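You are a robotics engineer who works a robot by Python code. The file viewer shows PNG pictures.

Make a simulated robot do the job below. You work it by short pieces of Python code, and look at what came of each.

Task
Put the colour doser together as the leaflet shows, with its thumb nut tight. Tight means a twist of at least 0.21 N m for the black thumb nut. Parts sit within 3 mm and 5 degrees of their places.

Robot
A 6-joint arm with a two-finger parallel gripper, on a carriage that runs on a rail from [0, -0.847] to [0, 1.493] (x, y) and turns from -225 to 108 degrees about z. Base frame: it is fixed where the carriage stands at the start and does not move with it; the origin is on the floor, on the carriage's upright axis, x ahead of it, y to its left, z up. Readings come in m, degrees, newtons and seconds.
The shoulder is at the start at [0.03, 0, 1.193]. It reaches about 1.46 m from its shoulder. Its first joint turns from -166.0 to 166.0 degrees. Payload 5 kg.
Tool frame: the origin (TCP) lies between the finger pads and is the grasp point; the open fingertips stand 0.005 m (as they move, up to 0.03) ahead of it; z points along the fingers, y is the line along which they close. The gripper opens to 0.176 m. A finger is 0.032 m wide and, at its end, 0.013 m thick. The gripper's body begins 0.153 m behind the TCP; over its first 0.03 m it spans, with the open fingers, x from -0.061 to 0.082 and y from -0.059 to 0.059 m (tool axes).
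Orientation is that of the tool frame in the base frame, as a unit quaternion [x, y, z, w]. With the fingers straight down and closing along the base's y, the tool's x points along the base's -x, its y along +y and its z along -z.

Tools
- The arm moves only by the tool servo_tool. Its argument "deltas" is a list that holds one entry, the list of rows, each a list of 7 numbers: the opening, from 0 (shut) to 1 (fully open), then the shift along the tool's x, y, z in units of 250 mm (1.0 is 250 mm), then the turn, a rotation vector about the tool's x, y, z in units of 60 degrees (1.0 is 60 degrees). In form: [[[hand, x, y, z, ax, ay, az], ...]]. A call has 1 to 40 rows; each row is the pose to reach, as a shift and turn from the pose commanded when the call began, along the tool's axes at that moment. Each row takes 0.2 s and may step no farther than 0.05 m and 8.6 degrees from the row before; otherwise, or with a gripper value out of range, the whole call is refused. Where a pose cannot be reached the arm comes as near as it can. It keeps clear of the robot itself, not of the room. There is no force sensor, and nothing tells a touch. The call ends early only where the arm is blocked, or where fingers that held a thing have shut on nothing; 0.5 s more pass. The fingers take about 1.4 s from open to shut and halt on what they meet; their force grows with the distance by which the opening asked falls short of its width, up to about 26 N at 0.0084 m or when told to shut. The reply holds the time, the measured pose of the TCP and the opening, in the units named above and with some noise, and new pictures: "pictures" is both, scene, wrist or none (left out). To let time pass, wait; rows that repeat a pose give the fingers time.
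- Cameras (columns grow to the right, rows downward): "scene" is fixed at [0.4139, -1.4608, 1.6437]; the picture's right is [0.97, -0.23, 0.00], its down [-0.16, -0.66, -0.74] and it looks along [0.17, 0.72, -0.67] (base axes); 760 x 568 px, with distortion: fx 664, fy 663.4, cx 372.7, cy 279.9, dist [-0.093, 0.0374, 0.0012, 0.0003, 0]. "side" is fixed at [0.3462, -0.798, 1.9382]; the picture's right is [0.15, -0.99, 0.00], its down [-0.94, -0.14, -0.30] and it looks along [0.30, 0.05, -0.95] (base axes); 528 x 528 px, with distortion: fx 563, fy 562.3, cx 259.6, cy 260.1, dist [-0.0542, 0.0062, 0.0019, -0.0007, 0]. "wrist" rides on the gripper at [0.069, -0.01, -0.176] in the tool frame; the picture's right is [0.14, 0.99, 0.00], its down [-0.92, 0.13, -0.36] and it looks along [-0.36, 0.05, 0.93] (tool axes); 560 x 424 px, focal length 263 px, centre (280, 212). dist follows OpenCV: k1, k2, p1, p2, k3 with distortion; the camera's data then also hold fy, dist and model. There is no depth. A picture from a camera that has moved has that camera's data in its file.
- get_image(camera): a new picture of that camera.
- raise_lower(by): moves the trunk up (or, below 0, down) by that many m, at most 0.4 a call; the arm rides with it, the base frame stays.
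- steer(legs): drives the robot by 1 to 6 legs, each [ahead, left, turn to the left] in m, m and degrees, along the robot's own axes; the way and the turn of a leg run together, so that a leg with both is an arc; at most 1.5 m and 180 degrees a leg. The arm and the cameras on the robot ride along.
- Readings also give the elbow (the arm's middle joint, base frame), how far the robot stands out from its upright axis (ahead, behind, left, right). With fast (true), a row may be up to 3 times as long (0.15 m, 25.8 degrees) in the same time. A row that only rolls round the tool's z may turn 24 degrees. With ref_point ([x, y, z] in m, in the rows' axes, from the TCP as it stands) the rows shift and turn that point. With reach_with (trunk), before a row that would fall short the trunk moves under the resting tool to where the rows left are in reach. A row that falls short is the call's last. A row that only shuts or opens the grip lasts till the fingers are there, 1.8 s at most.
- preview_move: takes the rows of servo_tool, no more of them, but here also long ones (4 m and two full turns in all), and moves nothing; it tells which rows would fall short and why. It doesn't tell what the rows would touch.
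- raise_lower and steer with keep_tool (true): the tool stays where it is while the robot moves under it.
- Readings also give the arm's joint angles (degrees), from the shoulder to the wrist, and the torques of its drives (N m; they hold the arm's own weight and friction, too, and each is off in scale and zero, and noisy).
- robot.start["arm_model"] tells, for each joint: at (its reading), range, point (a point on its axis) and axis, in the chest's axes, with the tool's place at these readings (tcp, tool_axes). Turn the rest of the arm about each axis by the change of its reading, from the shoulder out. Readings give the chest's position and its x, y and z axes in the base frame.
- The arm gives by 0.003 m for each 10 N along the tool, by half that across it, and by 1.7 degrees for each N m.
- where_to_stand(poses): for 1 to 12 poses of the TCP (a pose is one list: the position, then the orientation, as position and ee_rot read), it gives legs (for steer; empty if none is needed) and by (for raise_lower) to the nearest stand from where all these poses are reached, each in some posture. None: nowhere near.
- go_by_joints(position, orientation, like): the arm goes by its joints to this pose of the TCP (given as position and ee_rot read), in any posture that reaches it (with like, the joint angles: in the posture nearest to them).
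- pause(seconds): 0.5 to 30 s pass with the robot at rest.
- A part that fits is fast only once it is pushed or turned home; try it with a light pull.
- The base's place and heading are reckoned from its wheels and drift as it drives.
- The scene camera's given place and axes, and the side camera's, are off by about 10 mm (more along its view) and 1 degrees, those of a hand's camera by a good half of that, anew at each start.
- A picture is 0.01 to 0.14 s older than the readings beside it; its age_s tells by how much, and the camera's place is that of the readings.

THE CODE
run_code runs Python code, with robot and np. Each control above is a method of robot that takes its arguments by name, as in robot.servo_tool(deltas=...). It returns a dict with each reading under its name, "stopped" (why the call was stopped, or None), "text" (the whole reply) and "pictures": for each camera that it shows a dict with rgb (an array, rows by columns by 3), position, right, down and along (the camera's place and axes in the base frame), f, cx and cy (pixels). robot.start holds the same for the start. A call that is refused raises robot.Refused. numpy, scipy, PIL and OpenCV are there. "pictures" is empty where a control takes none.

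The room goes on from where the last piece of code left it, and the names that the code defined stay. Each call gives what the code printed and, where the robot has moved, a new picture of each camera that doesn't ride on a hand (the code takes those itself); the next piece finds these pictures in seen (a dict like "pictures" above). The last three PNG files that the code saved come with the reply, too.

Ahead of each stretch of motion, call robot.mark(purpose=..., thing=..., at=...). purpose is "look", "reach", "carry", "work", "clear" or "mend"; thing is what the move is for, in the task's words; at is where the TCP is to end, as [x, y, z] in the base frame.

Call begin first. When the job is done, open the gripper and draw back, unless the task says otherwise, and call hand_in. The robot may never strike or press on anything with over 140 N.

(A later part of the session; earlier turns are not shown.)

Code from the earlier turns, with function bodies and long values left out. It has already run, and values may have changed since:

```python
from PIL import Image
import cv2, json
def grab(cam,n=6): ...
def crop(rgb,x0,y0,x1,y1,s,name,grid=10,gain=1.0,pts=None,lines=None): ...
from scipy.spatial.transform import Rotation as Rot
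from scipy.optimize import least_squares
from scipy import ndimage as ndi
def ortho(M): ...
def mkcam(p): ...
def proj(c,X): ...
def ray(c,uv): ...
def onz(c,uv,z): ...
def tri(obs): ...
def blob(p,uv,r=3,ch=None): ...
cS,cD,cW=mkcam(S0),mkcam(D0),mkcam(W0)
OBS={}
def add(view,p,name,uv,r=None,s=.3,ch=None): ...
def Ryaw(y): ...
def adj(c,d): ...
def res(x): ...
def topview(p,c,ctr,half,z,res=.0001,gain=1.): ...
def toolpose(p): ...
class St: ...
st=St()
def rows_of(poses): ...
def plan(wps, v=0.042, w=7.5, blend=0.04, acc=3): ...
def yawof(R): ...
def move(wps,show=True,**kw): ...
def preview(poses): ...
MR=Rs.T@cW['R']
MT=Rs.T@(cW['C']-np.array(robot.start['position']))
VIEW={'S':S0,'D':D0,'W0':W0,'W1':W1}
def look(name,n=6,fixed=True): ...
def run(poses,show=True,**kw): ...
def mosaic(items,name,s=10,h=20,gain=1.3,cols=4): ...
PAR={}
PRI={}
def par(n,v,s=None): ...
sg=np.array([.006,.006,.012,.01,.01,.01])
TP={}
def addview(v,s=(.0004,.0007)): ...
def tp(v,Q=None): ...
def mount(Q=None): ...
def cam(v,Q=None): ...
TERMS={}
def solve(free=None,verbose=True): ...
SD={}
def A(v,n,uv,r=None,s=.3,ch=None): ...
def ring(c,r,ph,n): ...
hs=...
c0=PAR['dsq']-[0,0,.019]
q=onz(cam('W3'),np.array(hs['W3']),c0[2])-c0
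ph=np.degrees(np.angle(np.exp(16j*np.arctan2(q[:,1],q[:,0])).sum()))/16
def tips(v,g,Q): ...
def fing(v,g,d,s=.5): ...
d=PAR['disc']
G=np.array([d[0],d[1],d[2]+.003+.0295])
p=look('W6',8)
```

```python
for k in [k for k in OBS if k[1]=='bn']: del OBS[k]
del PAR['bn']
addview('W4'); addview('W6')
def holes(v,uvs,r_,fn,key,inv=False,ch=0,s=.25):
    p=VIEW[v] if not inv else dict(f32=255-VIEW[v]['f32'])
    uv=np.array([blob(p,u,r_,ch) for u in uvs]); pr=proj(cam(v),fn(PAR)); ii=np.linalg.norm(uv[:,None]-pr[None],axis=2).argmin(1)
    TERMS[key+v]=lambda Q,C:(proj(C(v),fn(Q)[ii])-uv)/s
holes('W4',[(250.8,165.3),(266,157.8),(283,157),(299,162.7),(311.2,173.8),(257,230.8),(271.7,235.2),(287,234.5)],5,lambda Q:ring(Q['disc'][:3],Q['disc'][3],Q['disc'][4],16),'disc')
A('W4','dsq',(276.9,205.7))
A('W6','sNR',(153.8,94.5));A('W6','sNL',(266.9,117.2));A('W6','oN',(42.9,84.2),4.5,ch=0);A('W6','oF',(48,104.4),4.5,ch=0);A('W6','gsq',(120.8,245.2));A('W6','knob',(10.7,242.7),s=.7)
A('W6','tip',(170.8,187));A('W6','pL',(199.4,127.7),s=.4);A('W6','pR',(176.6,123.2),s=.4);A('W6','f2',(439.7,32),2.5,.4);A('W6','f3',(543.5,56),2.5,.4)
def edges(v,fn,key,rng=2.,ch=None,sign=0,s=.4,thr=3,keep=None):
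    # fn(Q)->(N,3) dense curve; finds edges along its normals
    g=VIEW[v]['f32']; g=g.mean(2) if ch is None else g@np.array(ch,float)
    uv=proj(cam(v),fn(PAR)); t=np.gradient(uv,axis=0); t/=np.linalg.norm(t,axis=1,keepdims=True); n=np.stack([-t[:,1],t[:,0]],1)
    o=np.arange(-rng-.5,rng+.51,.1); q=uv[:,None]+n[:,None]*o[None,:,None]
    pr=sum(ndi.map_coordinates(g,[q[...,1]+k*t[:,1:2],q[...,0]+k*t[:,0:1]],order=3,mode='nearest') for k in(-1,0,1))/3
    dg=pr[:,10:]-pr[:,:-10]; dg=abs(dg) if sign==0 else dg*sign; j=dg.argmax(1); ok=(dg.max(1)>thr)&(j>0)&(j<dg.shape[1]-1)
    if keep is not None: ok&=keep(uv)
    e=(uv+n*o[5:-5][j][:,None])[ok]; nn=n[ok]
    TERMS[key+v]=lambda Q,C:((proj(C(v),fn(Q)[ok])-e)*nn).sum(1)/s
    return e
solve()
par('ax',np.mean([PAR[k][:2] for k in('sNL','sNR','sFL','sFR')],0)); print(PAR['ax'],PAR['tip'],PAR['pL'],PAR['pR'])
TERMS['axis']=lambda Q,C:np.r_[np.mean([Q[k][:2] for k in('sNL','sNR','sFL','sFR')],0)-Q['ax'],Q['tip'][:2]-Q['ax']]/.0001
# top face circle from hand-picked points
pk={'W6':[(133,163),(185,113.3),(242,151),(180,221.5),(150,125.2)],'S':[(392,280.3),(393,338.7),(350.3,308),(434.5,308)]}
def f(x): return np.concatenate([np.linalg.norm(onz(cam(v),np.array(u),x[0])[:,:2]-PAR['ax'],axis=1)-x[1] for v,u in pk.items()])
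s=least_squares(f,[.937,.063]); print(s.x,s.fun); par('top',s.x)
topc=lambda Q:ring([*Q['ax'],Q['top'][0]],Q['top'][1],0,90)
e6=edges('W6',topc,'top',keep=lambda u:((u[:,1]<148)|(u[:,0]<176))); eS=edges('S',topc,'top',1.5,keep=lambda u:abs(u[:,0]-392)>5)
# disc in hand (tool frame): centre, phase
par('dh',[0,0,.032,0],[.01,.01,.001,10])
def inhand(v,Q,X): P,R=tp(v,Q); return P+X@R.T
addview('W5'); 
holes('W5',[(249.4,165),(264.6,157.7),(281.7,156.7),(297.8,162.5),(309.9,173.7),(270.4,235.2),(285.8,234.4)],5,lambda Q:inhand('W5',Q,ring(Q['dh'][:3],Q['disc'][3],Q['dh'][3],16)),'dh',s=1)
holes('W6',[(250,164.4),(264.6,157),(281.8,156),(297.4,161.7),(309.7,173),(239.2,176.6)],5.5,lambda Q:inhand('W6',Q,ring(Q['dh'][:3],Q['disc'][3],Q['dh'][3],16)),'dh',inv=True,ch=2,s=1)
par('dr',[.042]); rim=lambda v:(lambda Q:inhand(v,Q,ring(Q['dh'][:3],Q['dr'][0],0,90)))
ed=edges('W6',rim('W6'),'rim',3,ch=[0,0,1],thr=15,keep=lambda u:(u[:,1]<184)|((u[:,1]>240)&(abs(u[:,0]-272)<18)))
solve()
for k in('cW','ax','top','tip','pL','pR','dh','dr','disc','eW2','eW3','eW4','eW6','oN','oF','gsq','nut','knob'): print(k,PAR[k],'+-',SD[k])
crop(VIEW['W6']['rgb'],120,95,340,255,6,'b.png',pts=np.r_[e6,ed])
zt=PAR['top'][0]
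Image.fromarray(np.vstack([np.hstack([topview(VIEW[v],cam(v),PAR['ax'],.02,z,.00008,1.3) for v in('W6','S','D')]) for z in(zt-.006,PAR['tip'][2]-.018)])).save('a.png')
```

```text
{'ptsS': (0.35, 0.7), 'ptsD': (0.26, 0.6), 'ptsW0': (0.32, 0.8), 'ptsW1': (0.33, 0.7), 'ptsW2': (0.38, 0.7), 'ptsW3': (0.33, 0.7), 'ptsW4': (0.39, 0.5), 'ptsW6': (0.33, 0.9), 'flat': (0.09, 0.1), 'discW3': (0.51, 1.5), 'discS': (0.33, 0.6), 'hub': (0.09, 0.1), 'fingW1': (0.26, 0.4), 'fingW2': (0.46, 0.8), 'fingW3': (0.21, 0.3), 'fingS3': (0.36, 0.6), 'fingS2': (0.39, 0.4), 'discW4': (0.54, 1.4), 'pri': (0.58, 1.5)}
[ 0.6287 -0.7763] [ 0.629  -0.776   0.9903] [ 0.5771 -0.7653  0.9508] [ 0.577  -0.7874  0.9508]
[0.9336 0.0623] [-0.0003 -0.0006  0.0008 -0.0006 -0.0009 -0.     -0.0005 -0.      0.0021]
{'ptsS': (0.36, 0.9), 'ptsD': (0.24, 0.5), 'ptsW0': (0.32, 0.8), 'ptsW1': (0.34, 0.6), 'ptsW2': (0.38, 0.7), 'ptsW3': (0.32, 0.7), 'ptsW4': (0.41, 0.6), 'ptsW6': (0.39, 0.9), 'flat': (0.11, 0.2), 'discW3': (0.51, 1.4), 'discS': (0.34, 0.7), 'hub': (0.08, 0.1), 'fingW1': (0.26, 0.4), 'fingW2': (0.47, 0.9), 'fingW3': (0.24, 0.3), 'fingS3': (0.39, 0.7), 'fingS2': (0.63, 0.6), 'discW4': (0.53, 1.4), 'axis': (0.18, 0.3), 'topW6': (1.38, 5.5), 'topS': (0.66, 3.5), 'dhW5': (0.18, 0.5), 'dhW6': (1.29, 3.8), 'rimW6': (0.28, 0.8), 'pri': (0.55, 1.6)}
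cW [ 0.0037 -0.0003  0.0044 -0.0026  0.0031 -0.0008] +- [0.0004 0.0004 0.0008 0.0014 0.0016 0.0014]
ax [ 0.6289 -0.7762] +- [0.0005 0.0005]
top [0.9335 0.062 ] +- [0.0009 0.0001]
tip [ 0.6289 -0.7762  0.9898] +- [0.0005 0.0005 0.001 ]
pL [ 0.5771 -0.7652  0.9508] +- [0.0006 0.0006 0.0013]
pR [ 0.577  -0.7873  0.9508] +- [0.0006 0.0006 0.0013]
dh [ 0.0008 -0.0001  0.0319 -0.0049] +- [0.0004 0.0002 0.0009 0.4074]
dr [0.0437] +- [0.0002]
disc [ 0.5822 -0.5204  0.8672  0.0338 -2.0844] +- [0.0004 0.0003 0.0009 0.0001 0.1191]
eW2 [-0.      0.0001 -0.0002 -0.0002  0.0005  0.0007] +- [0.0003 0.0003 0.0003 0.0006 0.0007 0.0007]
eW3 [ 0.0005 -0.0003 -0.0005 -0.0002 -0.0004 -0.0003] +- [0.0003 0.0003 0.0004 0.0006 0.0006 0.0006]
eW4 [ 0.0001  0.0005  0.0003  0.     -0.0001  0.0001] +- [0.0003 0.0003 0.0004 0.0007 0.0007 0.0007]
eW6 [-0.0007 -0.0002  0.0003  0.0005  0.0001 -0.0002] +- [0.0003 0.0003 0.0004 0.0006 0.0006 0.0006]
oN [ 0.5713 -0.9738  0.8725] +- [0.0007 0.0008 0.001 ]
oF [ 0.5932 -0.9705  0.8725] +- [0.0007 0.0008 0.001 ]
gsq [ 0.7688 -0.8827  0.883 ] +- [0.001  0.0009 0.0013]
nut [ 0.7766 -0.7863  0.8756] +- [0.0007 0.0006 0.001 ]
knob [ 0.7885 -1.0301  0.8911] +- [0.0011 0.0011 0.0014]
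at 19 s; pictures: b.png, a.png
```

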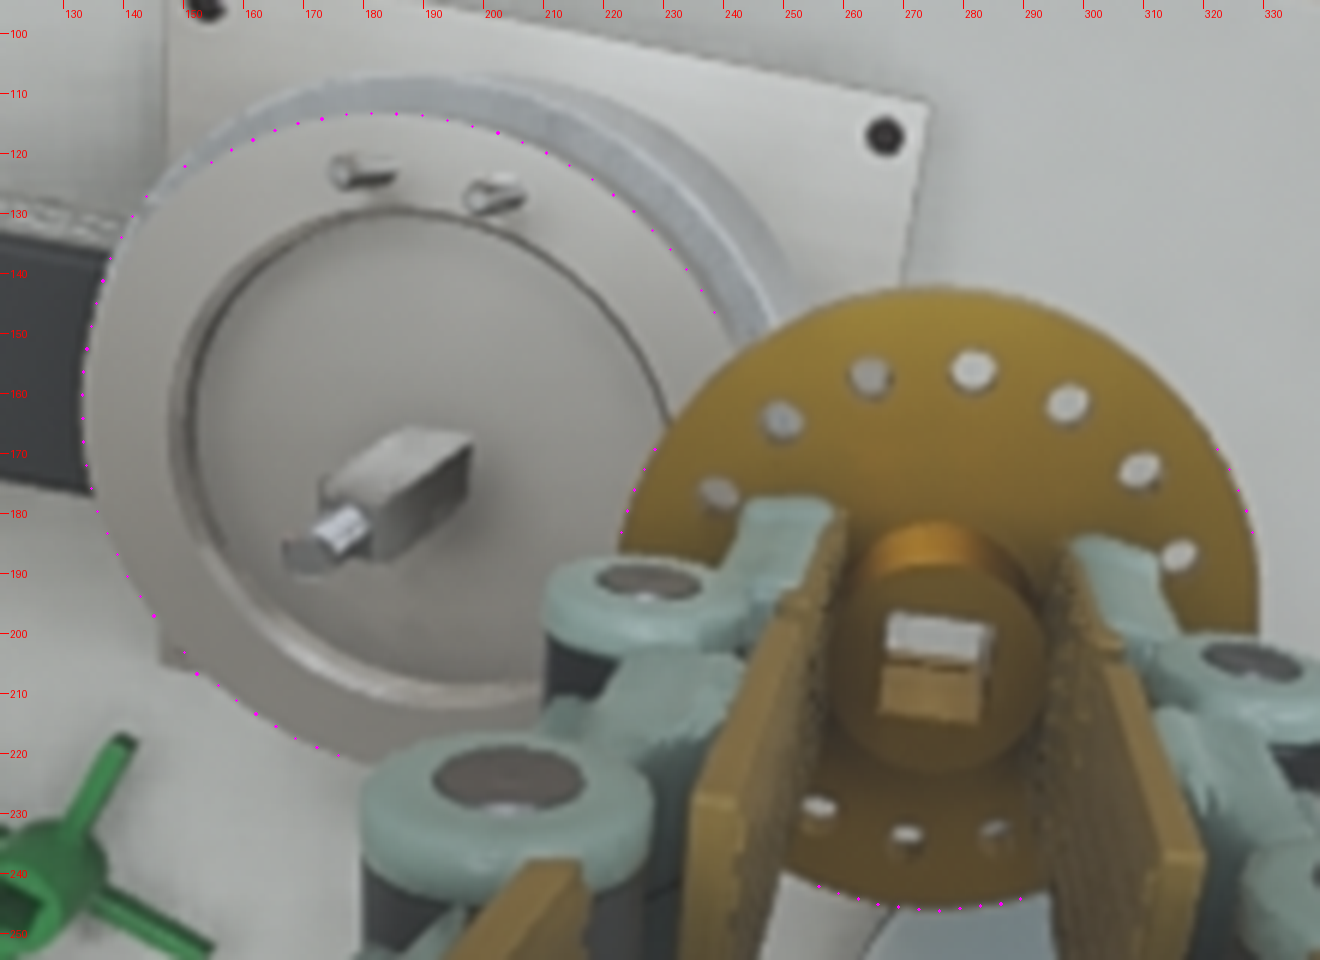

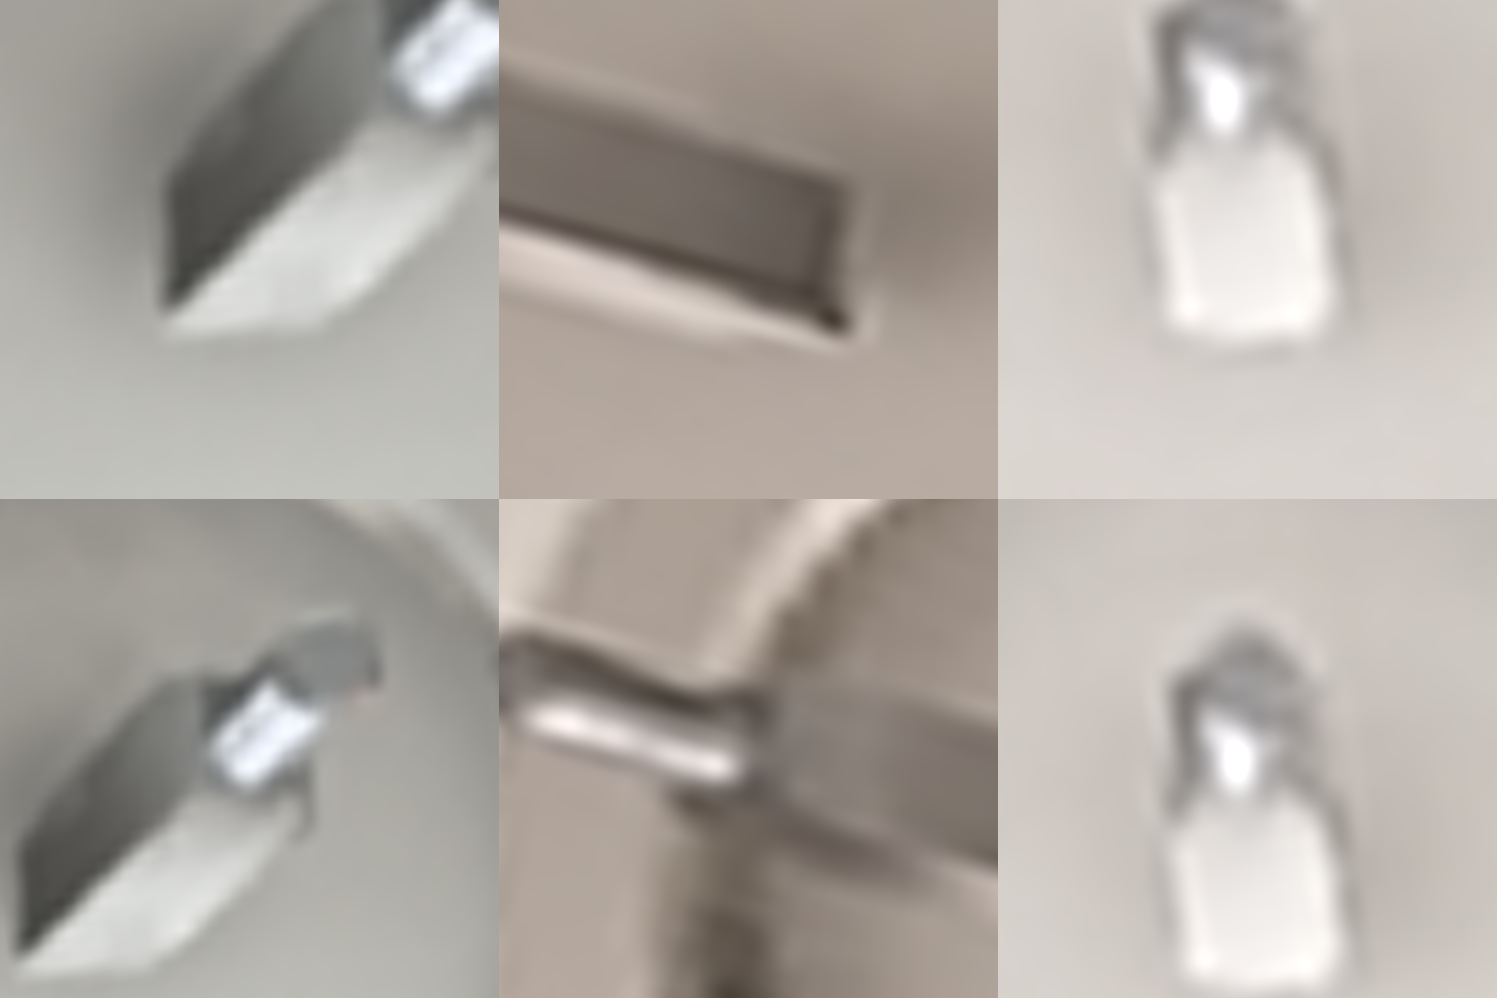

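```python
del TERMS['dhW6']
holes('W5',[(249.4,165),(264.6,157.7),(281.7,156.7),(297.8,162.5),(309.9,173.7),(270.4,235.2),(285.8,234.4)],5,lambda Q:inhand('W5',Q,ring(Q['dh'][:3],Q['disc'][3],Q['dh'][3],16)),'dh',s=.25)
kr=lambda u:(u[:,1]<184)|((u[:,1]>240)&(abs(u[:,0]-272)<18))
for v in('W5','W6'): edges(v,rim(v),'rim',2,ch=[0,0,1],thr=15,keep=kr)
ax=PAR['ax']
move([([ax[0]+.0008-.0018,ax[1]+.0015+.008,1.048],Ryaw(.4),None),([ax[0]+.0008-.0018,ax[1]+.0015,1.033],Ryaw(.2),None)],v=.03,blend=.015)
p=look('W7',8); crop(p['rgb'],170,70,390,260,6,'a.png'); crop(VIEW['S7']['rgb'],335,220,455,350,8,'b.png',gain=1.4)
```

```text
t 20.4 cmd [ 0.6279 -0.7747  1.033 ] err mm [-0.2 -1.3 -0.7] rot err [-0.23 -0.11  0.03] grip 0.0277 q [26.8, 30.6, 0.0, 115.3, 0.0, 33.9, -27.4] tq [-5.4, -59.33, 4.75, -19.5, -0.35, -0.59, -0.88] chest [0.0004, -0.4709, 1.1914]
W7 cam-derived TCP [ 0.6285 -0.7753  1.0315] minus cmd mm [ 0.67 -0.54 -1.48] rpy [ 0.01 -0.09  0.33]
at 20 s; pictures: scene, side, a.png, b.png
```

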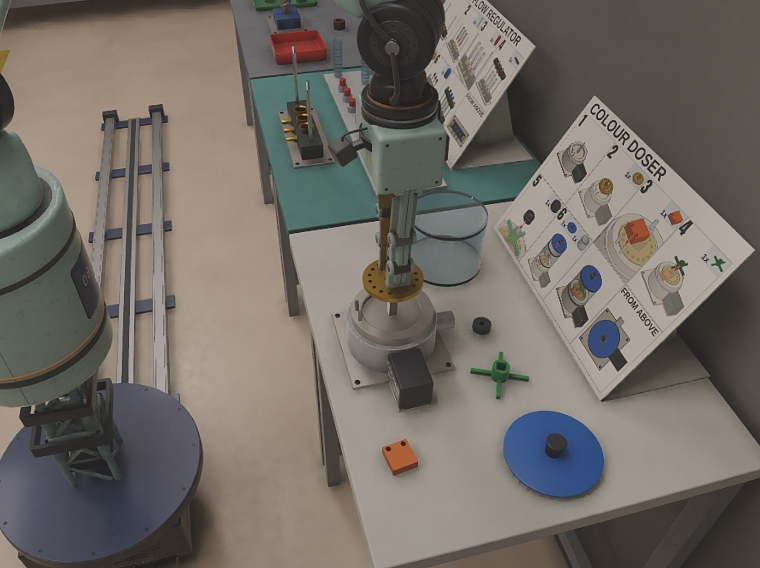

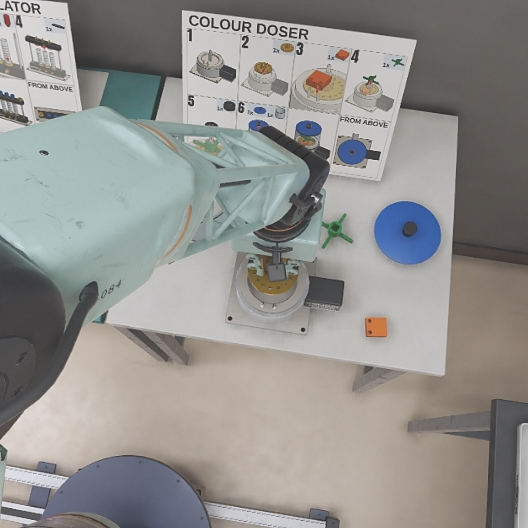

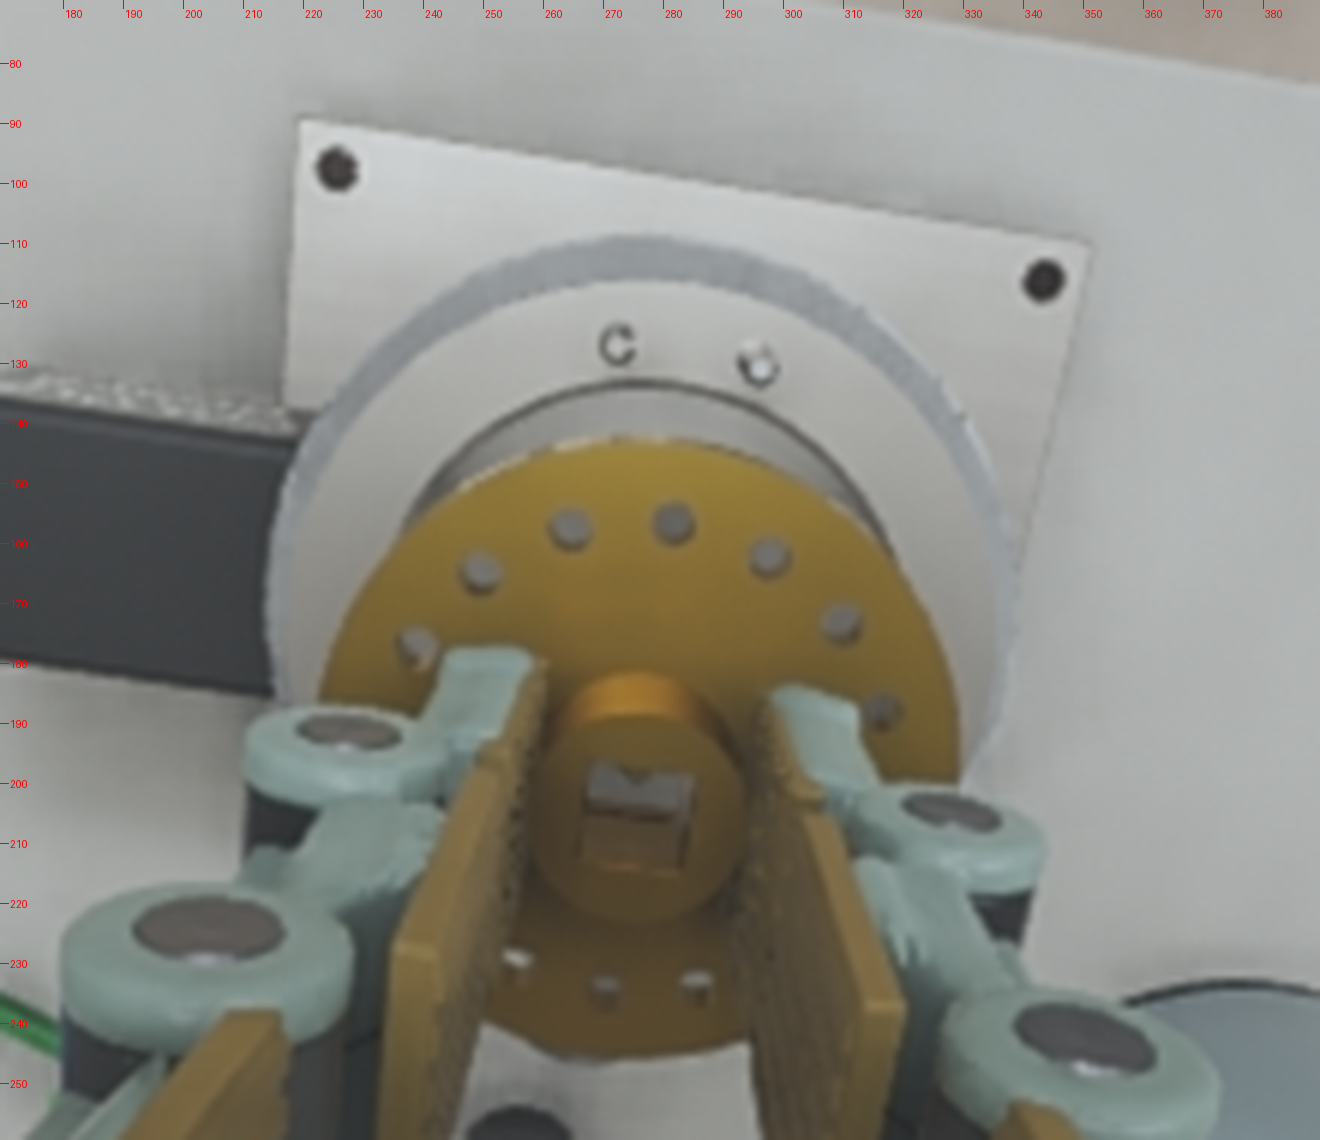

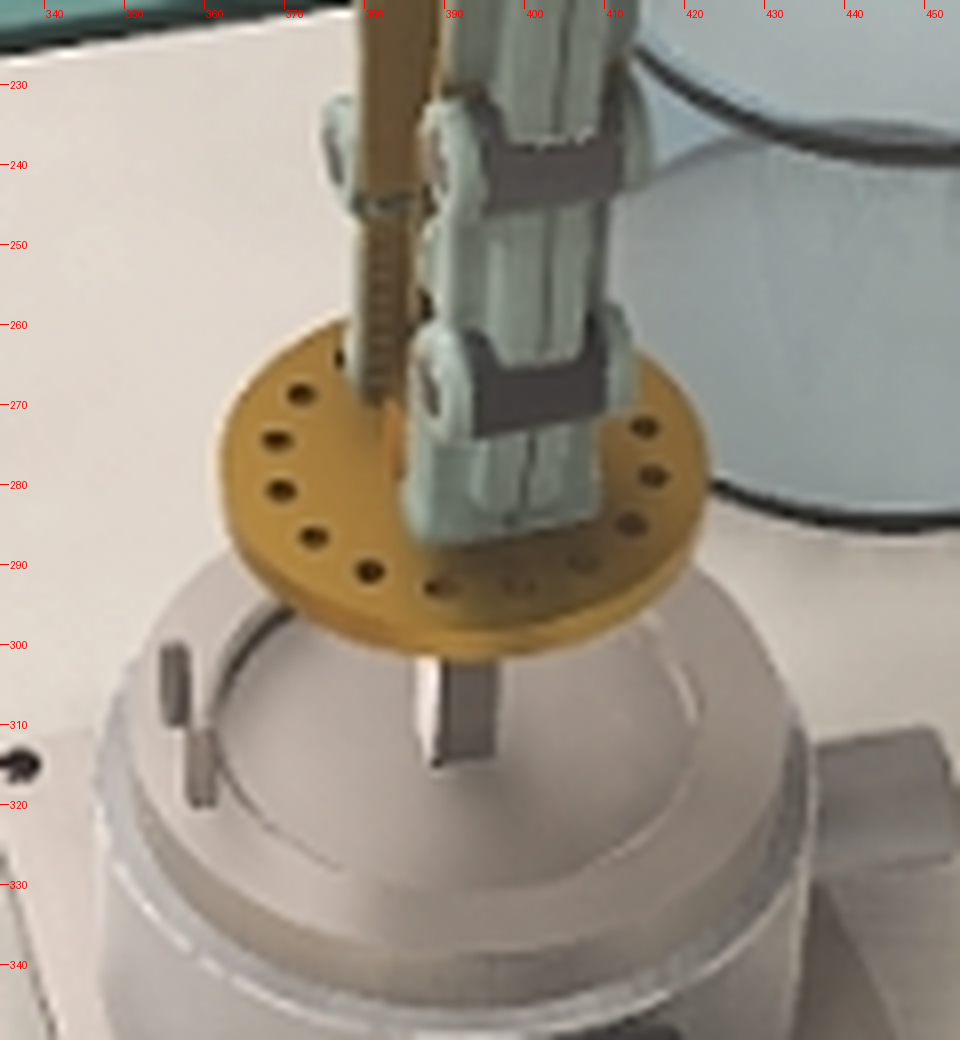

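```python
def auto(v,names):
    for n in names:
        c=cam(v); uv=proj(c,PAR[n]); dist=(PAR[n]-c['C'])@c['R'][:,2]
        r_={'s':.0045,'o':.0035,'f':.005,'n':.004}[n[0]]*263/dist*1.15+1.3
        if not(8<uv[0]<552 and 8<uv[1]<416): continue
        A(v,n,uv,r_,.3,0 if n[0]=='o' else None); e=OBS[(v,n)][0]-uv
        if not np.linalg.norm(e)<2.5: print('skip',v,n,e); del OBS[(v,n)]
addview('W7'); auto('W7',['sNL','sNR','oN','oF','f2','f3'])
edges('W7',topc,'top',keep=lambda u:(u[:,1]<150),thr=6)
edges('W7',rim('W7'),'rim',2,ch=[0,0,1],thr=15,keep=kr)
holes('S7',[(372,268.7),(369,274.5),(369.6,280.7),(373.8,286.6),(380.7,290.8),(413.3,285),(416,278.8),(415,272.8)],2.8,lambda Q:inhand('W7',Q,ring(Q['dh'][:3],Q['disc'][3],Q['dh'][3],16)),'dh')
import time; t0=time.time(); solve(); print(time.time()-t0)
for k in('cW','ax','top','tip','dh','dr','eW7'): print(k,PAR[k],'+-',SD[k])
c=inhand('W7',PAR,PAR['dh'][:3]); print('disc centre',c,'off mm',(c[:2]-PAR['ax'])*1e3,'tool',tp('W7')[0]-st.P,yawof(Rot.from_matrix(tp('W7')[1])))
d=PAR['sNL']-PAR['sNR']; print('plate yaw',-np.degrees(np.arctan2(d[0],d[1])))
```

```text
{'ptsS': (0.38, 1.0), 'ptsD': (0.24, 0.5), 'ptsW0': (0.3, 0.7), 'ptsW1': (0.37, 0.6), 'ptsW2': (0.44, 1.1), 'ptsW3': (0.35, 0.7), 'ptsW4': (0.42, 0.6), 'ptsW6': (0.41, 0.9), 'ptsW7': (0.69, 1.8), 'flat': (0.08, 0.1), 'discW3': (0.52, 1.5), 'discS': (0.29, 0.6), 'hub': (0.06, 0.1), 'fingW1': (0.28, 0.4), 'fingW2': (0.49, 0.9), 'fingW3': (0.23, 0.3), 'fingS3': (0.43, 0.7), 'fingS2': (0.8, 1.0), 'discW4': (0.57, 1.5), 'axis': (0.18, 0.3), 'topW6': (1.4, 5.6), 'topS': (0.68, 3.6), 'dhW5': (0.5, 1.0), 'rimW6': (0.74, 1.6), 'rimW5': (0.97, 2.6), 'topW7': (0.31, 1.0), 'rimW7': (1.47, 3.8), 'dhS7': (0.39, 0.8), 'pri': (0.62, 1.7)}
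1.5604610443115234
cW [ 0.0036 -0.0001  0.0041 -0.0018  0.0038 -0.0008] +- [0.0003 0.0003 0.0007 0.0012 0.0014 0.0012]
ax [ 0.6285 -0.7759] +- [0.0004 0.0004]
top [0.9344 0.0619] +- [0.0008 0.0001]
tip [ 0.6285 -0.7758  0.9907] +- [0.0004 0.0004 0.0009]
dh [ 0.0007 -0.0001  0.0327  0.0563] +- [0.0003 0.0001 0.0007 0.1443]
dr [0.0441] +- [0.0001]
eW7 [ 0.     -0.0004 -0.0003  0.     -0.0012 -0.0002] +- [0.0003 0.0003 0.0003 0.0006 0.0008 0.0006]
disc centre [ 0.628  -0.7758  0.9985] off mm [-0.5507  0.0414] tool [ 0.0007 -0.001  -0.0018] [ 0.0148 -0.1574  0.3169]
plate yaw 0.055402756948255354
at 20 s; pictures: none, as the robot has not moved
```

```python
def fix(v,n=4,ktop=lambda u:(u[:,1]<140),names=('sNL','sNR','oN','oF','f2','f3')):
    look(v,n); addview(v); auto(v,names)
    if ktop: edges(v,topc,'top',keep=ktop,thr=6)
    solve(['e'+v],False); P,R=tp(v); print(v,'tool',P,'minus cmd',(P-st.P)*1e3,'rpy',yawof(Rot.from_matrix(R))); return P,R
move([(st.P+[.0005,0,-.017],Ryaw(0),None)],v=.008)
fix('W8'); c=inhand('W8',PAR,PAR['dh'][:3]); print('disc centre',c,'off mm',(c[:2]-PAR['ax'])*1e3)
crop(VIEW['W8']['rgb'],200,90,360,250,7,'a.png',gain=1.3)
```

```text
t 21.9 cmd [ 0.6284 -0.7747  1.016 ] err mm [ 0.6 -3.4 -1.1] rot err [ 0.   -0.11 -0.23] grip 0.0277 q [26.7, 31.9, 0.0, 115.7, 0.0, 32.4, -26.8] tq [-4.44, -57.75, 3.8, -21.43, -0.1, -0.7, -1.04] chest [0.0004, -0.471, 1.1914]
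W8 cam-derived TCP [ 0.6294 -0.7757  1.0162] minus cmd mm [ 1.04 -0.98  0.18] rpy [-0.02 -0.15 -0.1 ]
W8 tool [ 0.6294 -0.7757  1.0156] minus cmd [ 1.0075 -1.022  -0.3724] rpy [ 0.0106 -0.1633 -0.1364]
disc centre [ 0.6288 -0.7759  0.9829] off mm [ 0.2572 -0.0017]
at 22 s; pictures: scene, side, a.png
```

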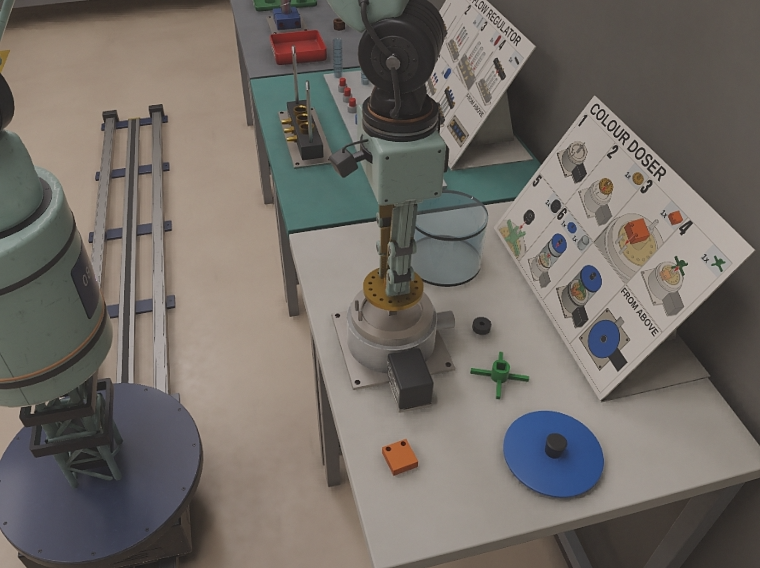

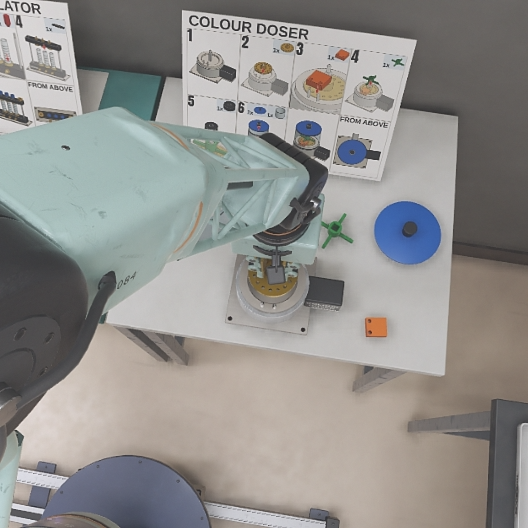

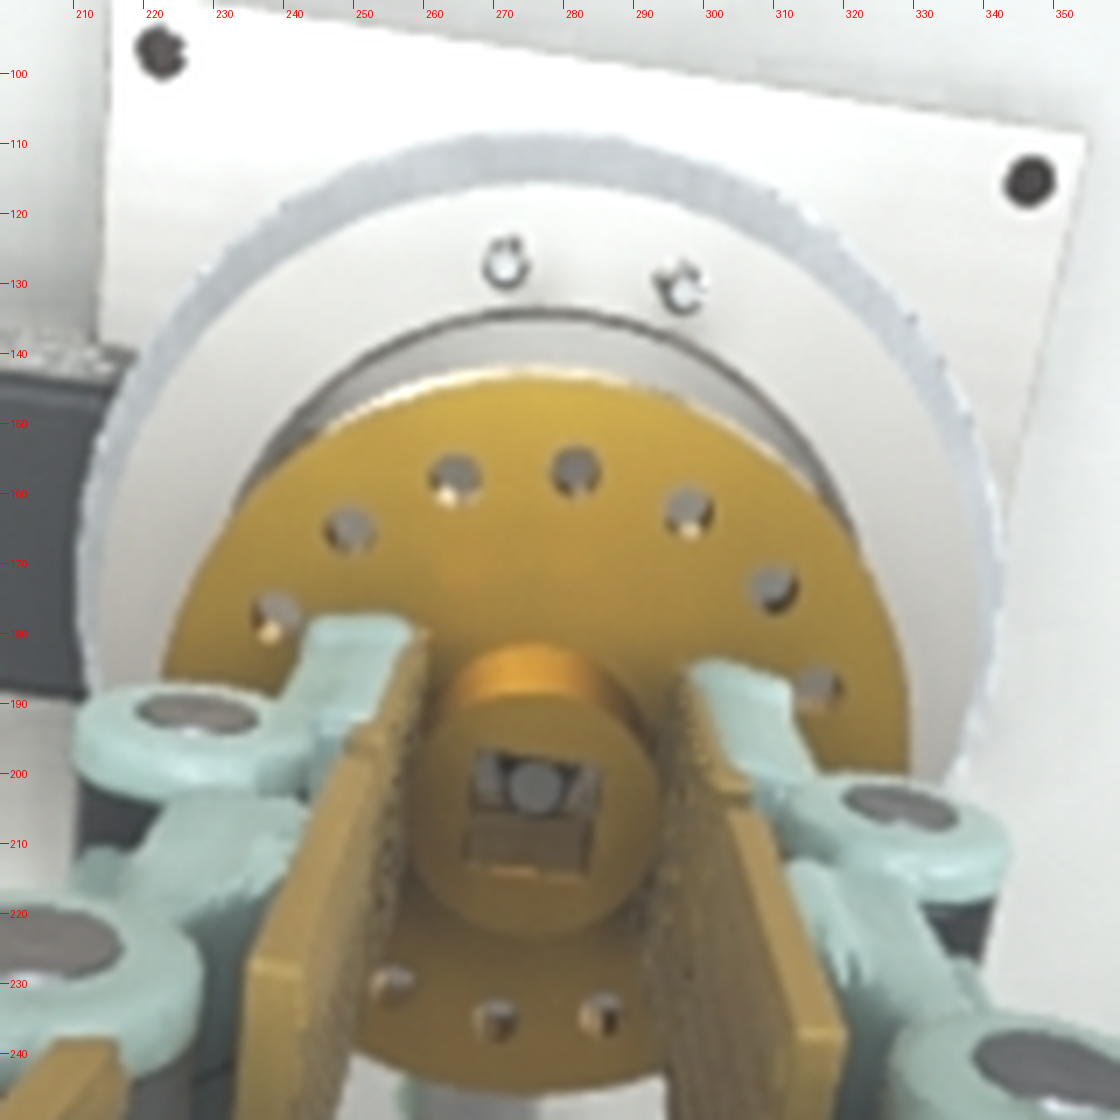

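```python
robot.mark(purpose='carry',thing='brass dosing disc',at=[.629,-.776,.966])
move([(st.P+[-.0002,0,-.0505],Ryaw(.1),None)],v=.008)
fix('W9'); c=inhand('W9',PAR,PAR['dh'][:3]); print('disc centre',c,'off mm',(c[:2]-PAR['ax'])*1e3)
crop(VIEW['W9']['rgb'],190,90,370,270,6,'a.png',gain=1.3,pts=proj(cam('W9'),rim('W9')(PAR))); crop(VIEW['S9']['rgb'],335,240,455,360,8,'b.png',gain=1.4)
```

```text
t 23.8 cmd [ 0.6282 -0.7747  0.9655] err mm [-0.2 -1.   0.9] rot err [ 0.    0.   -0.33] grip 0.0277 q [26.8, 35.5, 0.0, 116.9, 0.0, 27.5, -26.8] tq [-6.79, -56.6, 3.66, -15.34, -0.37, -0.71, -1.19] chest [0.0002, -0.4709, 1.1914]
W9 cam-derived TCP [ 0.6304 -0.7755  0.9676] minus cmd mm [ 2.21 -0.78  2.05] rpy [ 0.01 -0.04 -0.18]
skip W9 f2 [ 0.4756 -5.0014]
W9 tool [ 0.6288 -0.7756  0.9669] minus cmd [ 0.6417 -0.8328  1.4057] rpy [ 0.0195 -0.0323 -0.1838]
disc centre [ 0.6281 -0.7757  0.9342] off mm [-0.3835  0.1933]
at 24 s; pictures: scene, side, a.png, b.png
```

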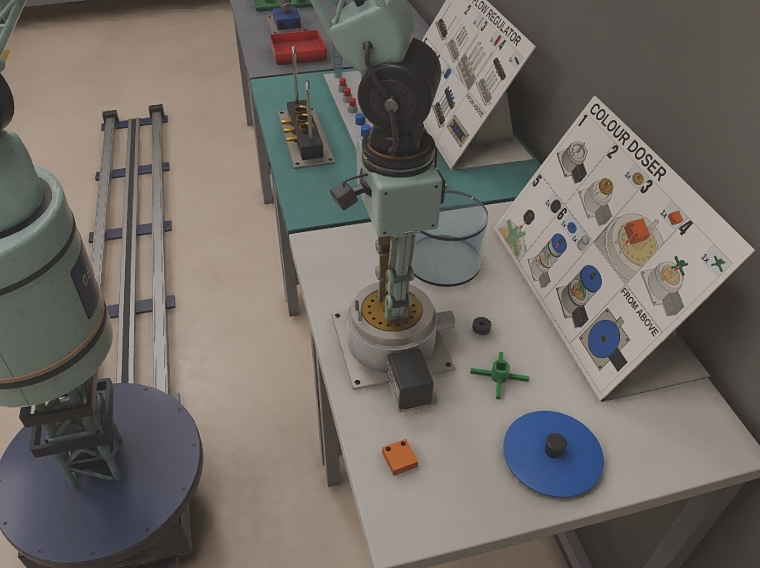

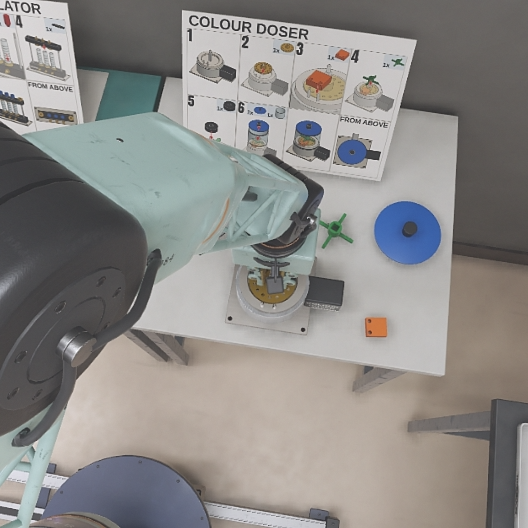

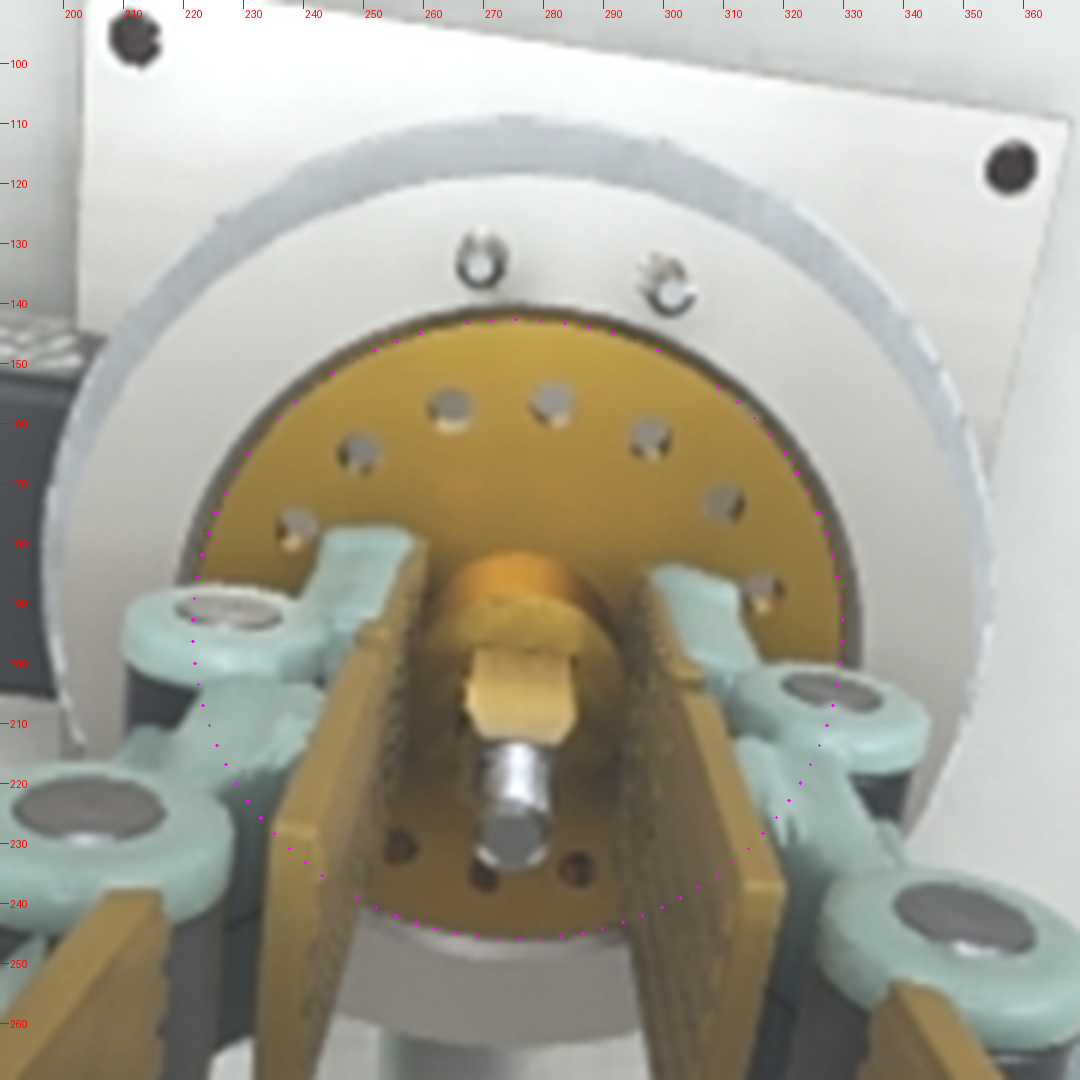

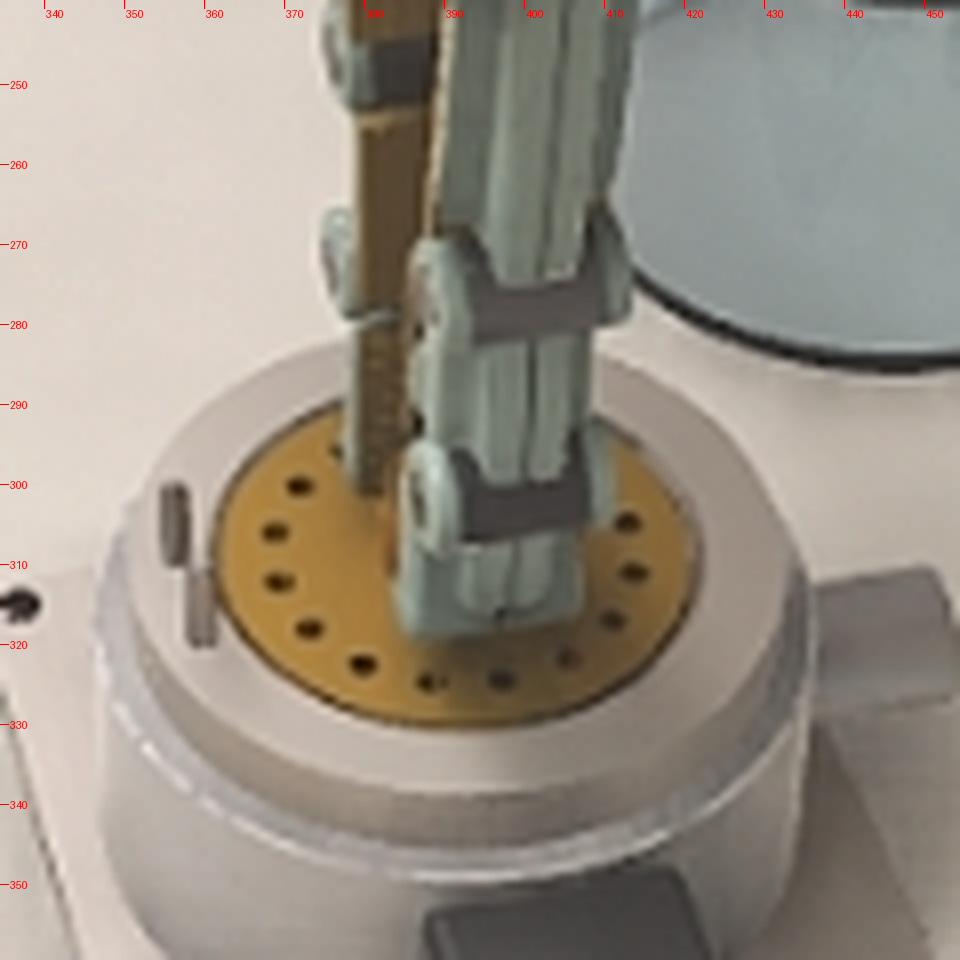

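```python
A('W9','pL',(301.4,138.1));A('W9','pR',(269.4,133.8));A('W9','tip',(274.6,228.5));A('W8','pL',(297.4,131.3));A('W8','pR',(271.7,127.7));A('W8','tip',(276.2,202.1))
solve()
for k in('cW','ax','top','tip','pL','pR','oN','oF'): print(k,PAR[k],'+-',SD[k])
oc=(PAR['oN']+PAR['oF'])/2
Image.fromarray(np.vstack([np.hstack([topview(VIEW[v],cam(v),oc+[.002,-.013,0],.03,z,.00012,1.2) for v in('W7','S','D')]) for z in(oc[2],oc[2]-.012)])).save('a.png')
```

```text
{'ptsS': (0.37, 1.0), 'ptsD': (0.26, 0.6), 'ptsW0': (0.3, 0.8), 'ptsW1': (0.34, 0.6), 'ptsW2': (0.51, 1.3), 'ptsW3': (0.35, 0.7), 'ptsW4': (0.48, 0.7), 'ptsW6': (0.48, 1.2), 'ptsW7': (0.61, 1.5), 'ptsW8': (0.55, 1.6), 'ptsW9': (0.26, 0.5), 'flat': (0.08, 0.1), 'discW3': (0.51, 1.5), 'discS': (0.31, 0.7), 'hub': (0.07, 0.1), 'fingW1': (0.3, 0.6), 'fingW2': (0.48, 0.9), 'fingW3': (0.25, 0.4), 'fingS3': (0.46, 0.8), 'fingS2': (0.88, 1.0), 'discW4': (0.58, 1.6), 'axis': (0.44, 0.8), 'topW6': (1.4, 5.6), 'topS': (0.68, 3.6), 'dhW5': (0.48, 1.0), 'rimW6': (0.75, 1.6), 'rimW5': (0.98, 2.6), 'topW7': (0.3, 0.9), 'rimW7': (1.47, 3.8), 'dhS7': (0.41, 0.8), 'topW8': (0.23, 0.7), 'topW9': (0.27, 0.4), 'pri': (0.72, 3.4)}
cW [ 0.0036 -0.0003  0.0042 -0.0029  0.004  -0.0014] +- [0.0003 0.0003 0.0007 0.0011 0.0012 0.0011]
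ax [ 0.6289 -0.7757] +- [0.0004 0.0003]
top [0.9347 0.0619] +- [0.0007 0.0001]
tip [ 0.6289 -0.7756  0.9916] +- [0.0004 0.0003 0.0008]
pL [ 0.577  -0.7646  0.9524] +- [0.0004 0.0003 0.001 ]
pR [ 0.5771 -0.7867  0.9524] +- [0.0004 0.0003 0.001 ]
oN [ 0.5714 -0.973   0.8736] +- [0.0005 0.0005 0.0008]
oF [ 0.5932 -0.9697  0.8737] +- [0.0005 0.0005 0.0008]
at 24 s; pictures: a.png
```

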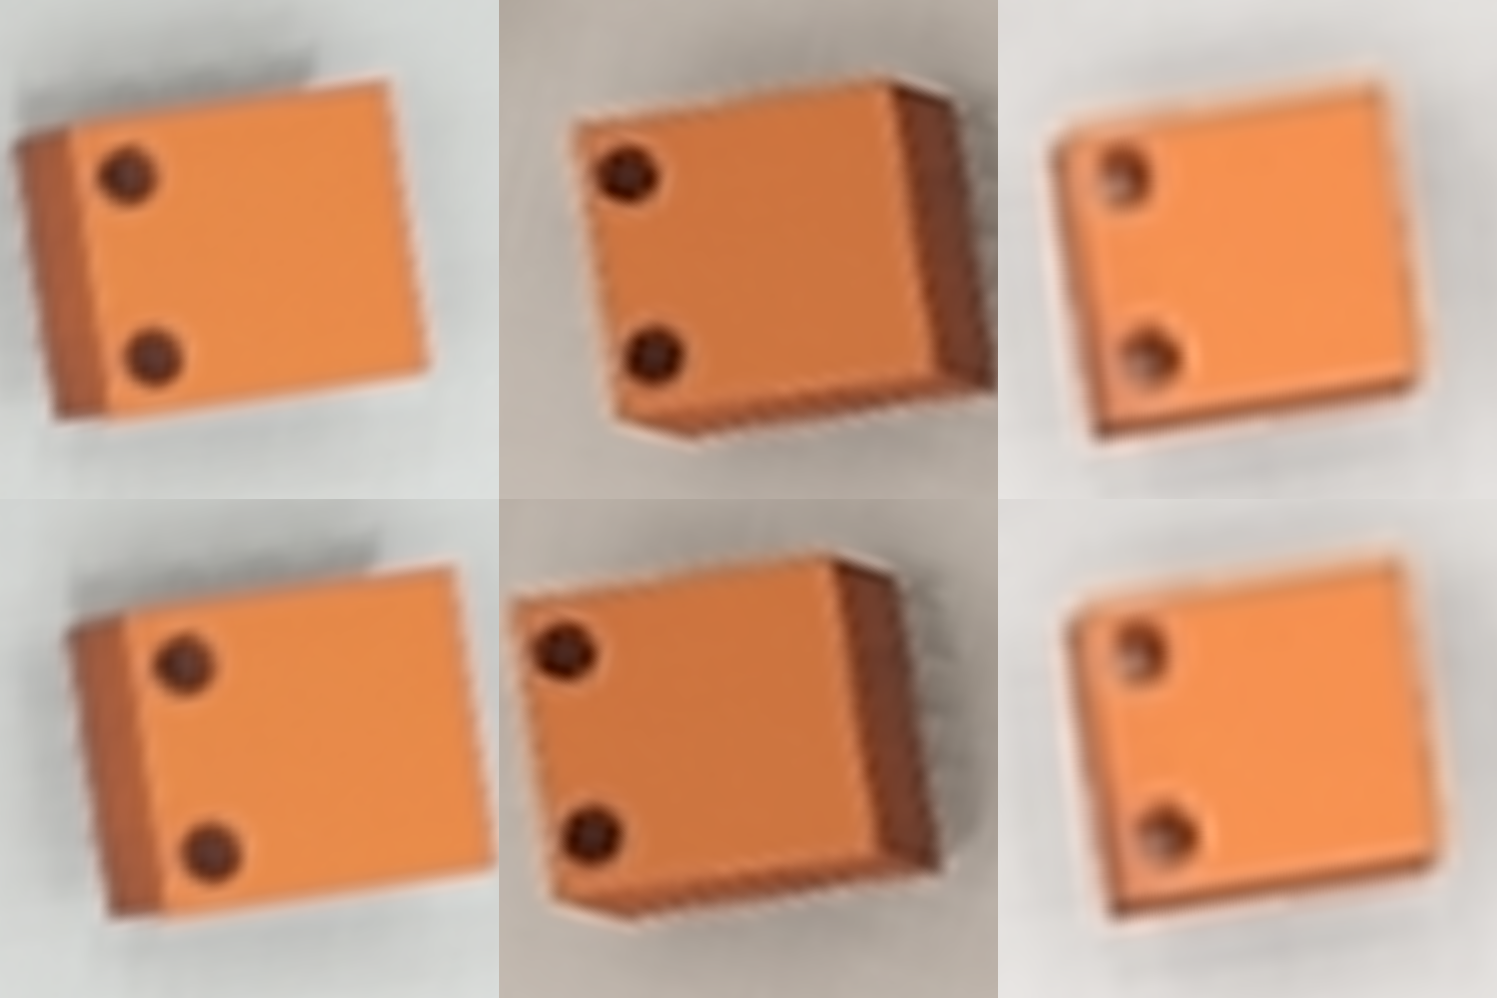

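```python
for k in PRI:
    if k.startswith('eW') and k!='eW0': PRI[k]=(np.zeros(6),np.repeat([.0006,.0007],3))
def addview(v,s=(.0006,.0007)):
    TP[v]=toolpose(VIEW[v]); par('e'+v,np.zeros(6),np.repeat(s,3))
def ograsp():
    d=PAR['oF']-PAR['oN']; a=np.arctan2(d[1],d[0]); oc=(PAR['oN']+PAR['oF'])/2
    return oc+[.009*np.sin(a),-.009*np.cos(a),-.012+.002+.0297],np.degrees(a)-90
G,gy=ograsp(); print(G,gy)
OFF=np.array([.001,-.001,-.0004])
robot.mark(purpose='clear',thing='brass dosing disc',at=[.628,-.775,1.03])
run([(st.P+[0,0,.001],st.R,.056)])
robot.mark(purpose='reach',thing='orange scraper block',at=G.tolist())
move([([.628,-.775,1.065],None,None),([G[0],G[1],1.02]-OFF,Ryaw(gy+12),None),(G+[0,0,.03]-OFF,Ryaw(gy),None)],w=8)
fix('W10',6,ktop=None,names=('oN','oF','sNL','sNR'))
p=VIEW['W10']; crop(p['rgb'],0,0,560,424,3,'a.png',grid=20,pts=[proj(cam('W10'),PAR[k]) for k in('oN','oF','sNL','sNR','sFR','gsq','knob','nut','pL','pR','tip')])
```

```text
[ 0.5836 -0.9803  0.8934] -81.52732267617546
t 24.6 cmd [ 0.6282 -0.7747  0.9665] err mm [-0.3 -0.8 -0.1] rot err [ 0.    0.   -0.33] grip 0.0563 q [26.7, 35.5, 0.0, 116.9, -0.1, 27.5, -26.7] tq [-4.95, -57.5, 4.89, -16.05, -0.31, -0.69, -1.2] chest [0.0001, -0.4709, 1.1914]
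t 28.5 cmd [ 0.5826 -0.9793  0.9238] err mm [-1.1 -2.6 -1.8] rot err [0.   0.   0.04] grip 0.0558 q [42.5, 42.9, 0.0, 106.8, 0.0, 30.4, 38.7] tq [-7.33, -64.36, 4.85, -17.46, -0.36, -0.73, -1.41] chest [0.0002, -0.4709, 1.1914]
W10 cam-derived TCP [ 0.5831 -0.981   0.9225] minus cmd mm [ 0.44 -1.69 -1.25] rpy [  0.05   0.09 -81.34]
W10 tool [ 0.5832 -0.9807  0.9225] minus cmd [ 0.552  -1.4447 -1.2451] rpy [  0.0463   0.0921 -81.3369]
at 29 s; pictures: scene, side, a.png
```

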